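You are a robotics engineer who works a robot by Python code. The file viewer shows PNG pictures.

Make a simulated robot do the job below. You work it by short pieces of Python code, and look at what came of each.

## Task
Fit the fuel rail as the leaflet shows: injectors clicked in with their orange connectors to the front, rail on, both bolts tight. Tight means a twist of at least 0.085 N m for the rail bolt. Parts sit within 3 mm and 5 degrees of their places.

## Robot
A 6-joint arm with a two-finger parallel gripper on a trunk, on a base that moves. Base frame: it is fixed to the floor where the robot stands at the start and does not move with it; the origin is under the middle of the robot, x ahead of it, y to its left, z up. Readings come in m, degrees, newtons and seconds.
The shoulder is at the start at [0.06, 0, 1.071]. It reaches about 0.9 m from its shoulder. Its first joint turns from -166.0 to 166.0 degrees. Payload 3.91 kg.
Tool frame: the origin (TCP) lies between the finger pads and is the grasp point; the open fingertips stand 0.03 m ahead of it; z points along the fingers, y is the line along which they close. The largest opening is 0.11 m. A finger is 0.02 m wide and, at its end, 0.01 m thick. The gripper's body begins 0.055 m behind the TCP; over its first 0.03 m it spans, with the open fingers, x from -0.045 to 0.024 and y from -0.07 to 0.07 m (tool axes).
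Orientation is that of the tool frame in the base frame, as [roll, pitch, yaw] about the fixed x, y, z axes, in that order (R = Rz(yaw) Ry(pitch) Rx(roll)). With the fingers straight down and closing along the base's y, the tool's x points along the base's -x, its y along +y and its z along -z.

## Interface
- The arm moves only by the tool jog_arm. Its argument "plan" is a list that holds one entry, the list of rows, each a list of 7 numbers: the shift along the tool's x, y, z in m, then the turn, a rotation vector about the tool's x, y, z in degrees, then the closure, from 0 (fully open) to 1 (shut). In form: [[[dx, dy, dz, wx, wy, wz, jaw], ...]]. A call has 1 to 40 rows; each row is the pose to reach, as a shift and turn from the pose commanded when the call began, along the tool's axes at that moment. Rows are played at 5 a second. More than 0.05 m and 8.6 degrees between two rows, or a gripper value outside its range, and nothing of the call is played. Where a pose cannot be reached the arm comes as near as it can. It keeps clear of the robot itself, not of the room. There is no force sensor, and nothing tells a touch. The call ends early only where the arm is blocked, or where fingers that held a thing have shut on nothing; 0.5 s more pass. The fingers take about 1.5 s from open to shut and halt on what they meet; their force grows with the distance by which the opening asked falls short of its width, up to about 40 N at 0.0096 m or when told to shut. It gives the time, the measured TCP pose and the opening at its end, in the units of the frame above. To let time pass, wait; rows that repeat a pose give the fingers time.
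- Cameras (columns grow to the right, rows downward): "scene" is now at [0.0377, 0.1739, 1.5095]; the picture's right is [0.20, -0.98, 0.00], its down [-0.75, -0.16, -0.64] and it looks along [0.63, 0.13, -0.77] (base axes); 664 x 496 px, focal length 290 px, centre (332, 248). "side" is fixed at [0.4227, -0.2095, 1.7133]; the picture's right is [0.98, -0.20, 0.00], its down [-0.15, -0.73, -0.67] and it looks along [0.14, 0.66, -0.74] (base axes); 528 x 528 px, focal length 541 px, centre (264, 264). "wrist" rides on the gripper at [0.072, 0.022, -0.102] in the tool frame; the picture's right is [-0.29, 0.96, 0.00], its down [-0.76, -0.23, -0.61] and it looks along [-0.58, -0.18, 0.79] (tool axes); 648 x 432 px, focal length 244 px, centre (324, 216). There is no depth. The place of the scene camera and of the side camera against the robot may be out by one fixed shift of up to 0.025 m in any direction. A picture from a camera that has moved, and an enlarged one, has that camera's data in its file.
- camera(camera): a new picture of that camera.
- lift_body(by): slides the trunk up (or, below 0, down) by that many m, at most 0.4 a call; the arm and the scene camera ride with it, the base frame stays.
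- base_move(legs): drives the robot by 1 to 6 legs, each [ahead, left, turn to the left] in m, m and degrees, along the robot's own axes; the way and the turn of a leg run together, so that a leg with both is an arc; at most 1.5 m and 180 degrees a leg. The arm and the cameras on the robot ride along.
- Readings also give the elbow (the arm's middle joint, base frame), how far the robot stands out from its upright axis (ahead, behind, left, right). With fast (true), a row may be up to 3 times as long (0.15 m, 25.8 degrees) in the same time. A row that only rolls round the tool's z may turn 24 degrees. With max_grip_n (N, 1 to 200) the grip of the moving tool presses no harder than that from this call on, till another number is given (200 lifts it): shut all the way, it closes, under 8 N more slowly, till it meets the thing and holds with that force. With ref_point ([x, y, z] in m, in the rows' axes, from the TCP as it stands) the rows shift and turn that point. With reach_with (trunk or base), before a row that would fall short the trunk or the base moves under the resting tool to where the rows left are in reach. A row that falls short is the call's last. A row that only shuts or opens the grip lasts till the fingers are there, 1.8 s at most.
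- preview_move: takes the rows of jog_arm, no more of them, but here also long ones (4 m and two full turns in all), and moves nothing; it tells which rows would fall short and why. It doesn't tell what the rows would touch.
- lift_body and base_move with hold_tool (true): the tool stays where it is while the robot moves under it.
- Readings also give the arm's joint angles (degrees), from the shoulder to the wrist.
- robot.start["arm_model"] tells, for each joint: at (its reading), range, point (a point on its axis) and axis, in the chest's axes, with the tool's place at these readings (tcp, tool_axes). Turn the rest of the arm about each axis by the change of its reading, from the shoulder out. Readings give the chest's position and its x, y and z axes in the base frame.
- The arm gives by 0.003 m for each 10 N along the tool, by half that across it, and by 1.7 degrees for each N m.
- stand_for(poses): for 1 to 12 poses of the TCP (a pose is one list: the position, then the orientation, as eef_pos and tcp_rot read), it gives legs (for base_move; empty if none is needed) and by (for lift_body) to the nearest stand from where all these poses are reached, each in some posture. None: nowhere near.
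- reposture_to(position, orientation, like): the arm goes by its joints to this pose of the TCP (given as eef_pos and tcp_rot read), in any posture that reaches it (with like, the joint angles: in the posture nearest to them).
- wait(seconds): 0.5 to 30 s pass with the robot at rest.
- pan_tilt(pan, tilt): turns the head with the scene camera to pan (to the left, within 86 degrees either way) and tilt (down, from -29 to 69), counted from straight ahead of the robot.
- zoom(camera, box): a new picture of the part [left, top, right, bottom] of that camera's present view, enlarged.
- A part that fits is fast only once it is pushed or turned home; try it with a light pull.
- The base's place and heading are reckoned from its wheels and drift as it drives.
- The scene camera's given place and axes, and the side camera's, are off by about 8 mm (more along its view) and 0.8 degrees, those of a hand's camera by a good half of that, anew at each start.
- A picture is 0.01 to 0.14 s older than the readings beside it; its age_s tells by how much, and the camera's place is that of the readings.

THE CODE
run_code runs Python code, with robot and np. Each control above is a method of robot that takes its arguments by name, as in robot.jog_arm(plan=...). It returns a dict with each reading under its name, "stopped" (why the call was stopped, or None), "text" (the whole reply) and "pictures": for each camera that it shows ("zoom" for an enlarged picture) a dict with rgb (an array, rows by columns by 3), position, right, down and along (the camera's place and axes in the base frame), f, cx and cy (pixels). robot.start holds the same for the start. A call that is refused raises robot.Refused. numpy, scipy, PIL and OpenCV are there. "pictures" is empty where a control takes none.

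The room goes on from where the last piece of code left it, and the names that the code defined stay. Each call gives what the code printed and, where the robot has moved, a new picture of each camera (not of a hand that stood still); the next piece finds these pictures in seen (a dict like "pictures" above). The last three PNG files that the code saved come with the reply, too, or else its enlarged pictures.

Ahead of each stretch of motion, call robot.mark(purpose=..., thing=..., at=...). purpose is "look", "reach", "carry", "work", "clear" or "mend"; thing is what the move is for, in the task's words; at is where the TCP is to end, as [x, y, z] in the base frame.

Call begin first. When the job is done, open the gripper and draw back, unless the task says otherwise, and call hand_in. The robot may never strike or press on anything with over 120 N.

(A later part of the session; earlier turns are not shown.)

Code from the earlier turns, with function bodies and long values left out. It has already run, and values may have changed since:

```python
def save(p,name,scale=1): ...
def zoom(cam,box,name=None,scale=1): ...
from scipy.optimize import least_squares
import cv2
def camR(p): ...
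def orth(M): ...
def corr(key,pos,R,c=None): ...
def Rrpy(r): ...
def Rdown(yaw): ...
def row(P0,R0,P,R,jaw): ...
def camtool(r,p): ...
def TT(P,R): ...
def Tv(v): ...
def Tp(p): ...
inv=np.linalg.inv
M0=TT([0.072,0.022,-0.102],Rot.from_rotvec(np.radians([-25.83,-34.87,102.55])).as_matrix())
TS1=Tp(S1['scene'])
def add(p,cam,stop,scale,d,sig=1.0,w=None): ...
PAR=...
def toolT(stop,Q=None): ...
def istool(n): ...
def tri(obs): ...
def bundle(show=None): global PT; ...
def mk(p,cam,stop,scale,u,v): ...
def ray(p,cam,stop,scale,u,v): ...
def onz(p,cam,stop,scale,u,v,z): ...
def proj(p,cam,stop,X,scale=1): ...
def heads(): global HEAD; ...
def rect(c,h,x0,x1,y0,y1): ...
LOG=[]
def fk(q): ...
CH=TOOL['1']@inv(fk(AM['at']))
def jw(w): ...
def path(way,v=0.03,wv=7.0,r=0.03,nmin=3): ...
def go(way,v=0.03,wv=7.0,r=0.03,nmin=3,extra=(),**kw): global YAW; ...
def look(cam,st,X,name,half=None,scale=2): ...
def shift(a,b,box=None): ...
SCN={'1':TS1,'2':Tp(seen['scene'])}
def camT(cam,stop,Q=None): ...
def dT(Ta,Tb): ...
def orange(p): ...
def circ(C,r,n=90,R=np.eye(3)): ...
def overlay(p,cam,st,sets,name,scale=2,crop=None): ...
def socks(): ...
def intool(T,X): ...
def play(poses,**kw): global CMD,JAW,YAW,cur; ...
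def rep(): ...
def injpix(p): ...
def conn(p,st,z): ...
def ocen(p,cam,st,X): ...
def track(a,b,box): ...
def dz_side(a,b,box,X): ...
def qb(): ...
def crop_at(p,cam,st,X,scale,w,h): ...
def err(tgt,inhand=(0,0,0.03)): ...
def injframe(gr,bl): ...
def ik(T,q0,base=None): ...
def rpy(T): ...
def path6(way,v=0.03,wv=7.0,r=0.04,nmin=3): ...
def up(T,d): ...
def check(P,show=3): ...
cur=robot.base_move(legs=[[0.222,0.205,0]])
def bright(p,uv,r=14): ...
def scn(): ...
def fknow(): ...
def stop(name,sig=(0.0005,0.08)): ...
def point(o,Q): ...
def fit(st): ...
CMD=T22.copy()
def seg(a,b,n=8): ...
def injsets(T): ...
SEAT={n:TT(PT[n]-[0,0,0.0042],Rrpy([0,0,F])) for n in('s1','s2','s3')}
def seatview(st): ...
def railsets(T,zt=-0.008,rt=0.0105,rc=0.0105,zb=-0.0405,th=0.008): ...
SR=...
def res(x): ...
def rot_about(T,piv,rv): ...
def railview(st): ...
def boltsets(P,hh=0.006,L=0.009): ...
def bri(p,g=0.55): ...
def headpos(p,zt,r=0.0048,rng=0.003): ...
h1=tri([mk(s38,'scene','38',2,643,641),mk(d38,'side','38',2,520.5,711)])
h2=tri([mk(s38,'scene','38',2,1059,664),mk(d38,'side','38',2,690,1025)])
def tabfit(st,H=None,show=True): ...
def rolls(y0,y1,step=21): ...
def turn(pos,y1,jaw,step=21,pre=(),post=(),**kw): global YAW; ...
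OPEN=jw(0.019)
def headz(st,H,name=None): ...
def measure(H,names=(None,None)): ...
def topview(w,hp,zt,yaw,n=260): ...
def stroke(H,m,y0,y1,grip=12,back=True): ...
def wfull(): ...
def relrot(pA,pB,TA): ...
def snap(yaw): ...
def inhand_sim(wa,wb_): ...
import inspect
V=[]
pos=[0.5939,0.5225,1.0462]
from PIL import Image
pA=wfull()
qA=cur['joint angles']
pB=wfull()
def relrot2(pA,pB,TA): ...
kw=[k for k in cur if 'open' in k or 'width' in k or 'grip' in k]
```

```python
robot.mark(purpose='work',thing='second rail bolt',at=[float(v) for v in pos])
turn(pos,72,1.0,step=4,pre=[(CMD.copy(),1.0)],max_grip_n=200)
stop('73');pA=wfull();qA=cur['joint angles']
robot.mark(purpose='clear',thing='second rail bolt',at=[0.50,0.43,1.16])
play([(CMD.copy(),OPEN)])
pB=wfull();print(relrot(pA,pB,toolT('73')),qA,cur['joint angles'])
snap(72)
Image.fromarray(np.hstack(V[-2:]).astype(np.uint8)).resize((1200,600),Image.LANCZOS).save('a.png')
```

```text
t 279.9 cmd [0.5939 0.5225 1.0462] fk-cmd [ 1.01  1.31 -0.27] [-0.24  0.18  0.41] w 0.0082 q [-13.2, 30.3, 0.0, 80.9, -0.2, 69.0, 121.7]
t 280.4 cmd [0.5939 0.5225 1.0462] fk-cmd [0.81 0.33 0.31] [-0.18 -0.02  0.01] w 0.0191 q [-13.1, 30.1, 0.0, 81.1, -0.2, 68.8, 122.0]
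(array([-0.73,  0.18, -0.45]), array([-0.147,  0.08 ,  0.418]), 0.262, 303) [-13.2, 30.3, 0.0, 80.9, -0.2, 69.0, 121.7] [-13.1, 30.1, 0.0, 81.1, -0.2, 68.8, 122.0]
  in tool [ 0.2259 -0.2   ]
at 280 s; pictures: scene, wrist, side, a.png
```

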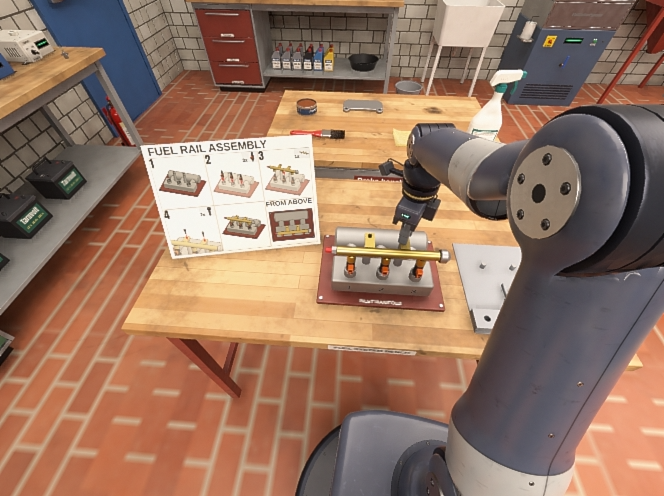

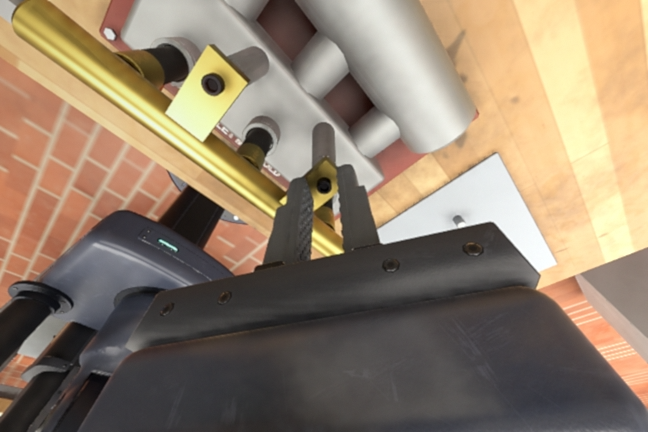

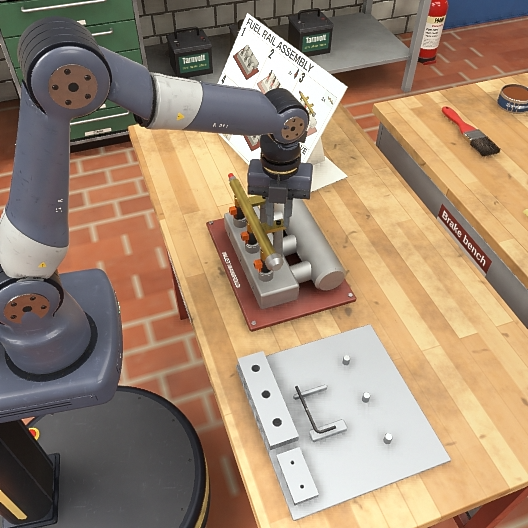

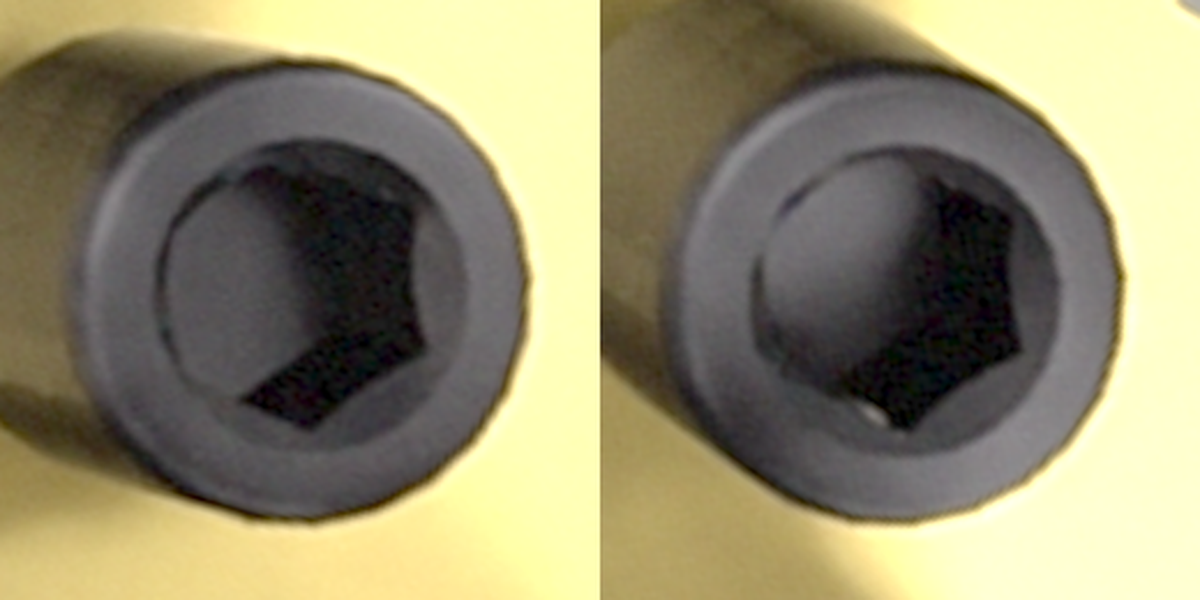

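```python
robot.mark(purpose='clear',thing='fuel rail',at=[0.53,0.43,1.17])
go([[pos[0],pos[1],1.095,72,jw(0.03)],[0.53,0.43,1.17,90,0.0]],v=0.025)
stop('74')
print(headz('74',h1)[:2],headz('74',h2)[:2])
c=(h1+h2)/2+[-0.02,0,-0.05]
ps=look('scene','74',c,'a.png',half=80,scale=2);pd=look('side','74',c,'b.png',half=80,scale=2)
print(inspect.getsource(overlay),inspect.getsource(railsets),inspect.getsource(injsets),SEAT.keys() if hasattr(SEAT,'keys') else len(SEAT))
```

```text
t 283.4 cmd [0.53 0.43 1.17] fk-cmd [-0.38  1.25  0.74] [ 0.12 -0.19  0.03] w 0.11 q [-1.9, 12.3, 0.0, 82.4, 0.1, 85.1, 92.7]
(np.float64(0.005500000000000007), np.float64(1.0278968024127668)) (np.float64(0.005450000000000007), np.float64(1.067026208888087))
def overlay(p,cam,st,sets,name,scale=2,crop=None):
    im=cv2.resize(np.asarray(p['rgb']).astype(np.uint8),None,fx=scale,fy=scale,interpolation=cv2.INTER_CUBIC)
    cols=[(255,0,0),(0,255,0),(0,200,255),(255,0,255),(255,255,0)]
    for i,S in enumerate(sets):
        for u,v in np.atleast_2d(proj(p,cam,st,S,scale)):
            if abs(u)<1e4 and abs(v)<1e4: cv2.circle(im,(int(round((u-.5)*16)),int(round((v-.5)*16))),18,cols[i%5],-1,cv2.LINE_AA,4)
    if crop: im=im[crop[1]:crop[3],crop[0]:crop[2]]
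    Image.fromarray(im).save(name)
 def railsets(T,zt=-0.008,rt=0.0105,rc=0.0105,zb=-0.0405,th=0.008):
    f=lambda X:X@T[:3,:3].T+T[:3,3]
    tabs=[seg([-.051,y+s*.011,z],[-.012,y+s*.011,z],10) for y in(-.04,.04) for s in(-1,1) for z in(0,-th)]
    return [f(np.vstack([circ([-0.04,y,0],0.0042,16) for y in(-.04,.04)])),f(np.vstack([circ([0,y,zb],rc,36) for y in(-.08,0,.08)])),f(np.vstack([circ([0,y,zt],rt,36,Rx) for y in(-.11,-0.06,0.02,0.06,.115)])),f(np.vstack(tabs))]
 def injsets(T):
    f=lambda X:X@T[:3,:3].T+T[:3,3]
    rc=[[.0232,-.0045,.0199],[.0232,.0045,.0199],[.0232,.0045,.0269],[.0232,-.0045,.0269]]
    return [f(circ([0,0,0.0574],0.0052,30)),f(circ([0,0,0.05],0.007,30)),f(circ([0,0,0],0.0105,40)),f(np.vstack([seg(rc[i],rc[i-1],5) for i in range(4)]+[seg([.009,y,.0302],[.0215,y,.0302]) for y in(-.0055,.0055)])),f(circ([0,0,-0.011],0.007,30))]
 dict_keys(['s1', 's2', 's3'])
at 283 s; pictures: scene, wrist, side, a.png, b.png
```

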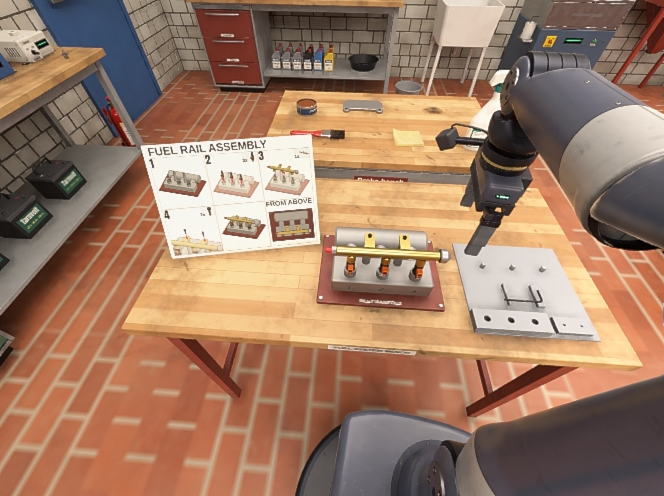

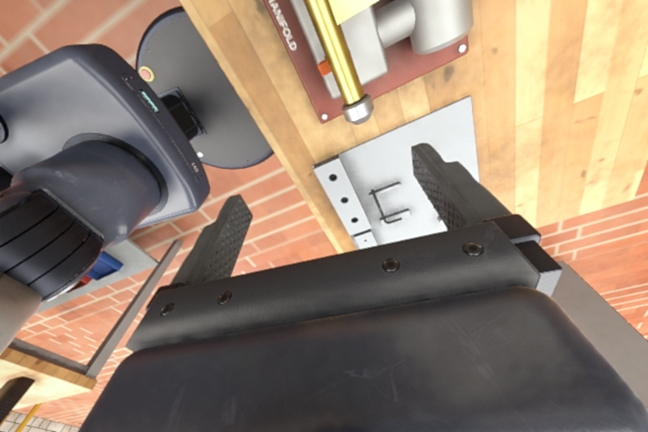

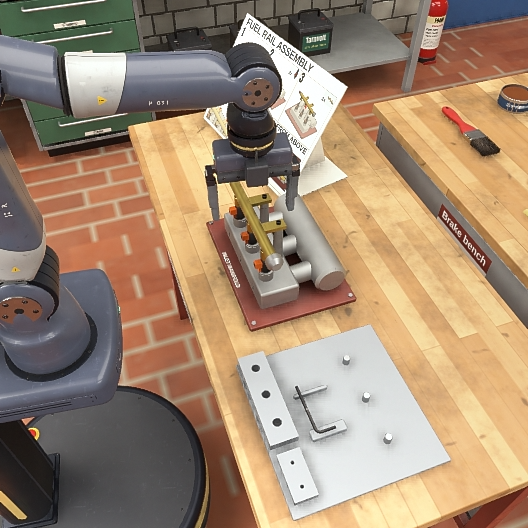

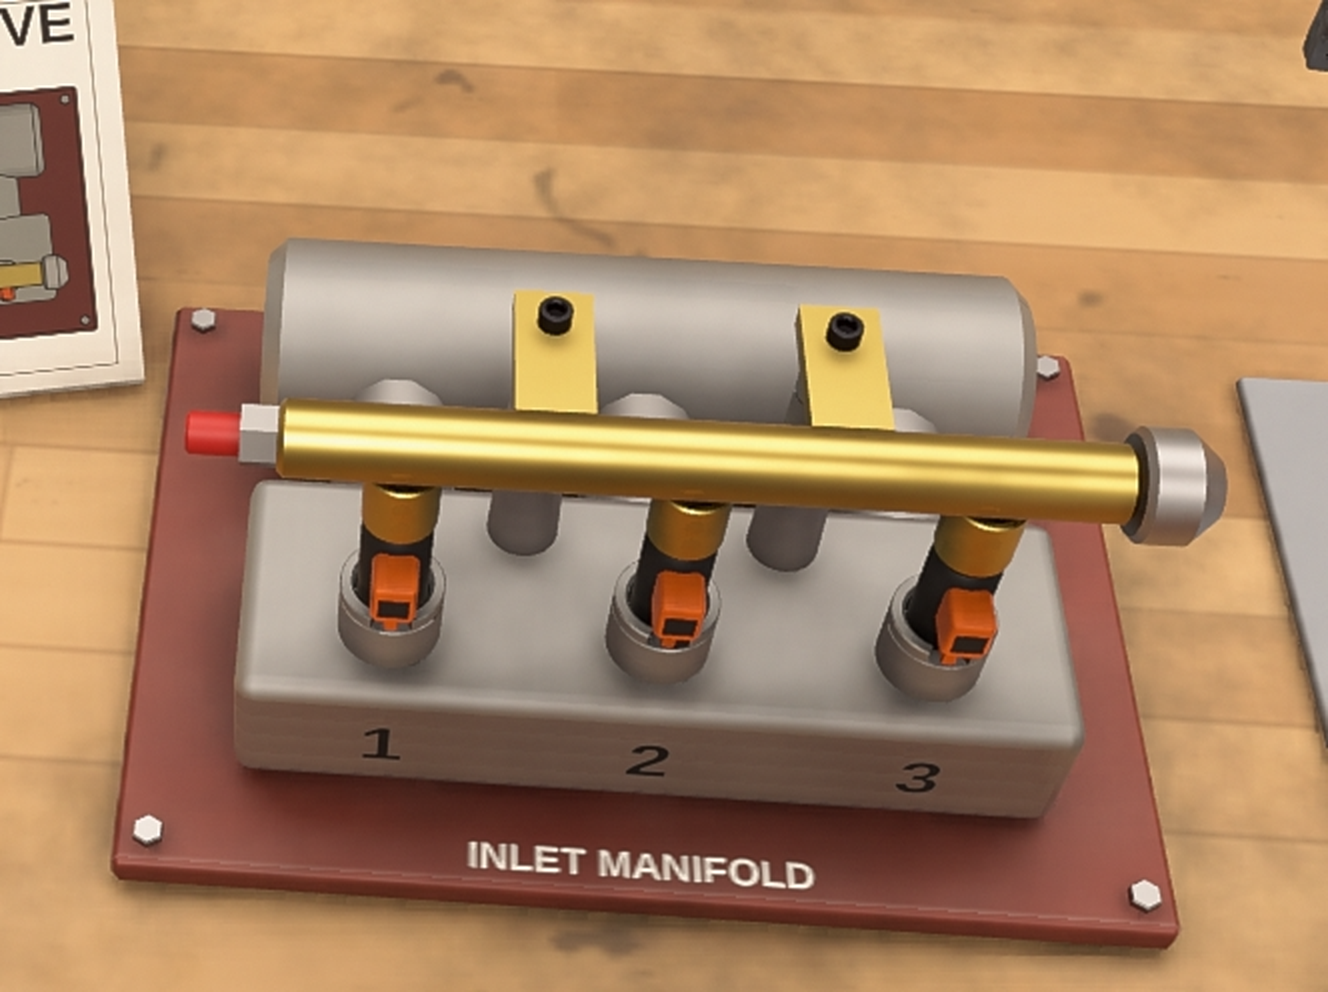

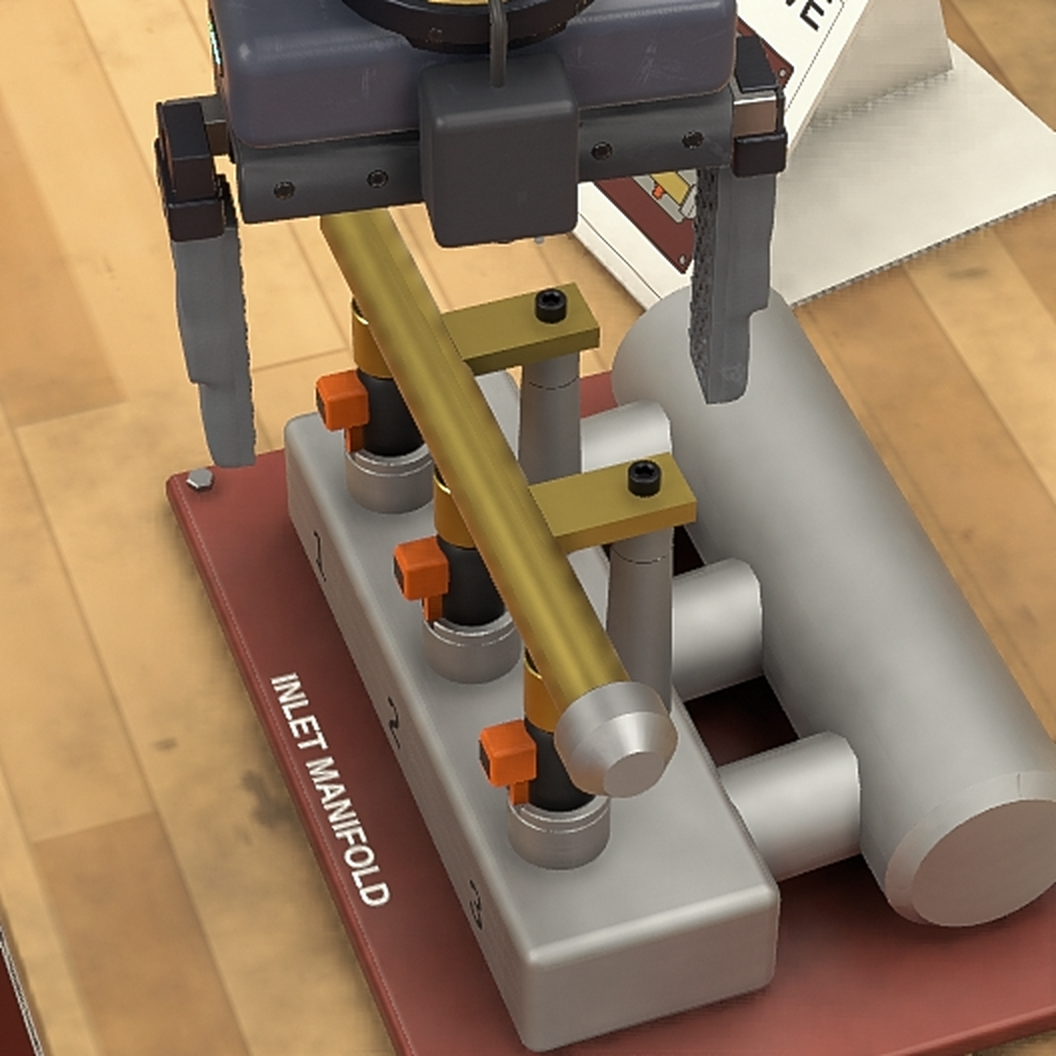

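```python
sets=[np.vstack(railsets(SR)[i]) for i in (0,1,3)]+[np.vstack([injsets(SEAT[n])[3] for n in SEAT])]
overlay(ps,'scene','74',sets,'a.png',2);overlay(pd,'side','74',sets,'b.png',2)
```

```text
at 283 s; pictures: a.png, b.png
```

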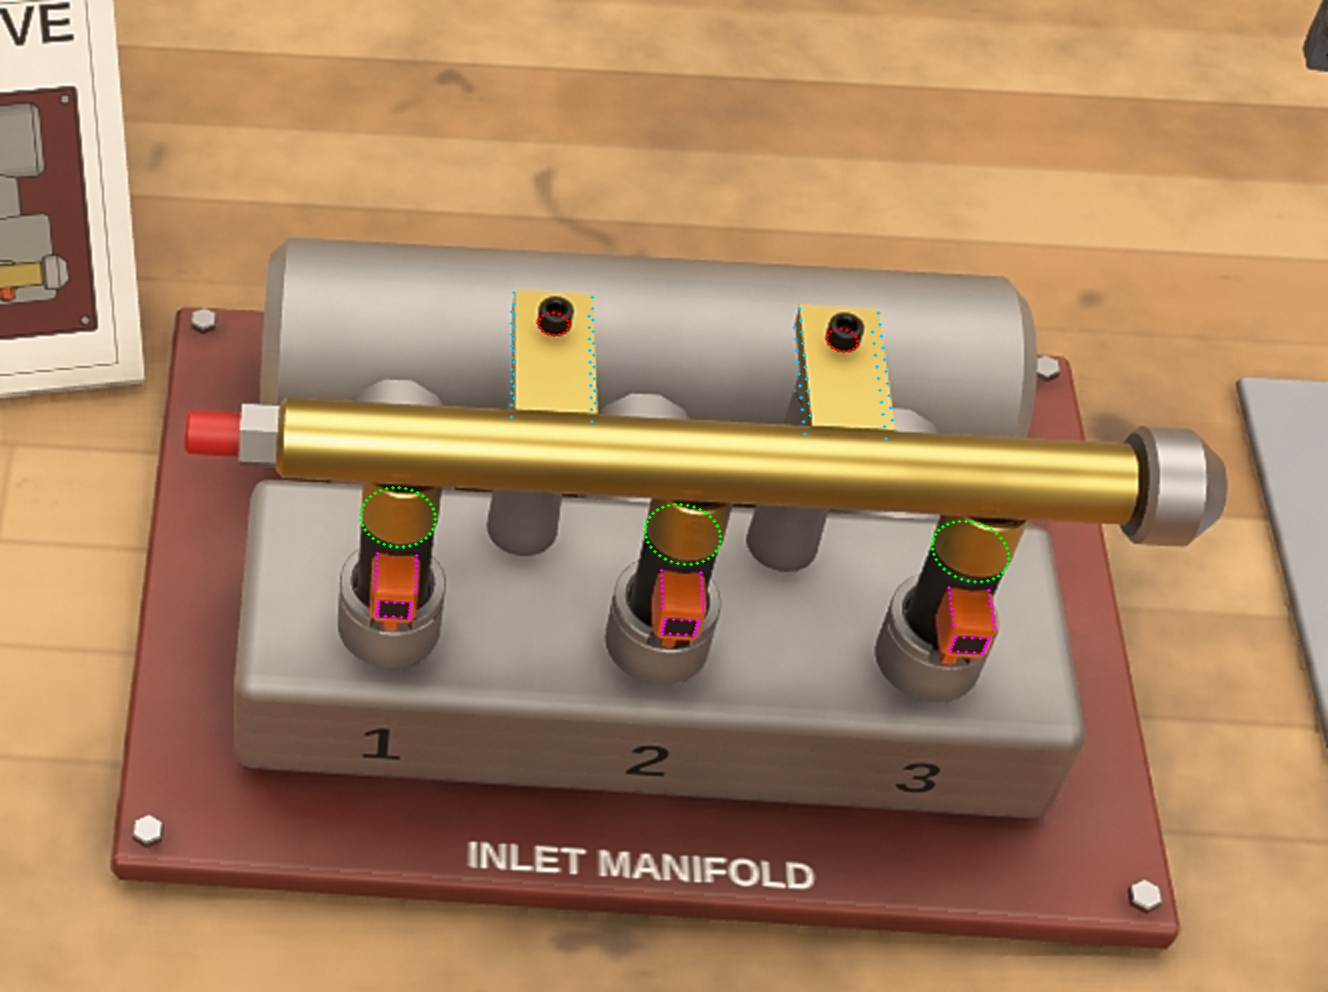

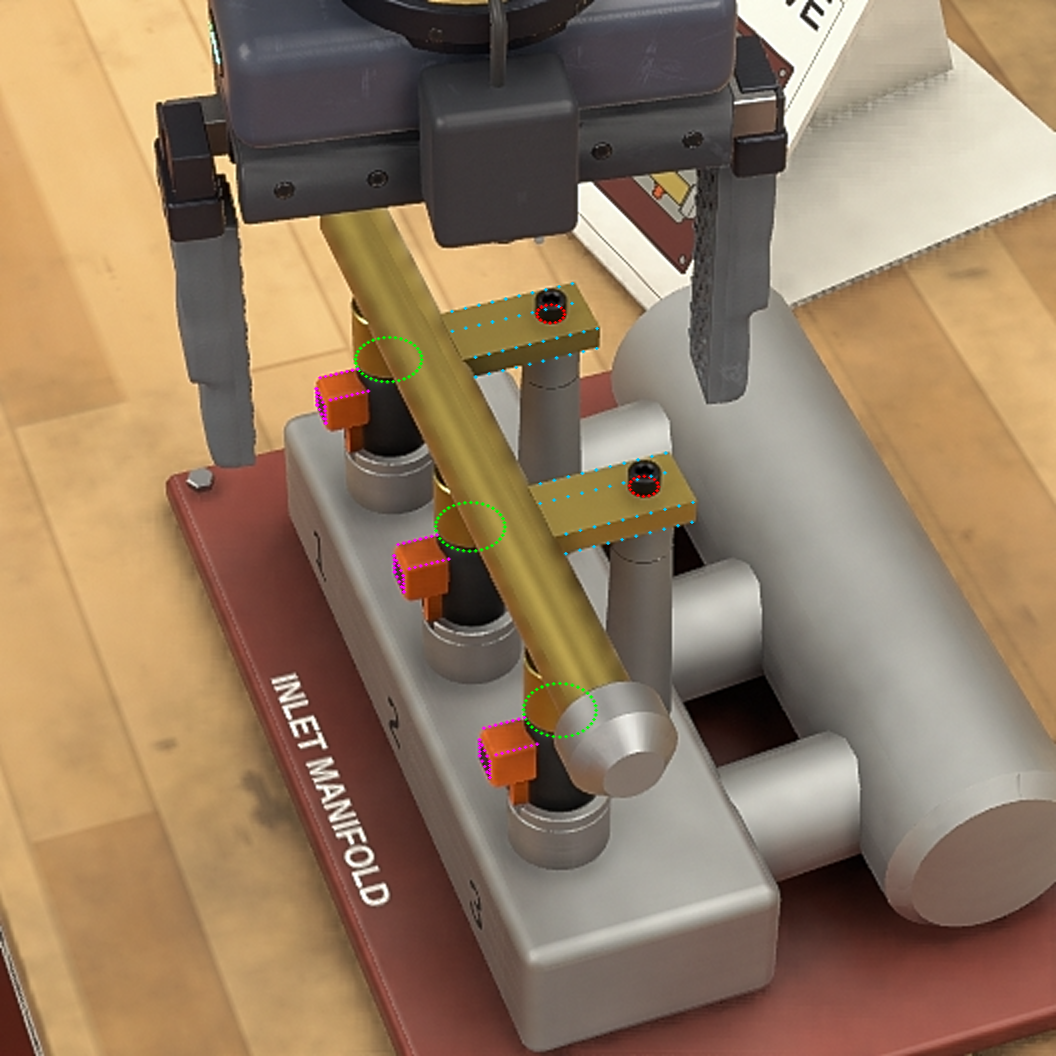

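Request:
hand_in()

```text
Handed in.
```

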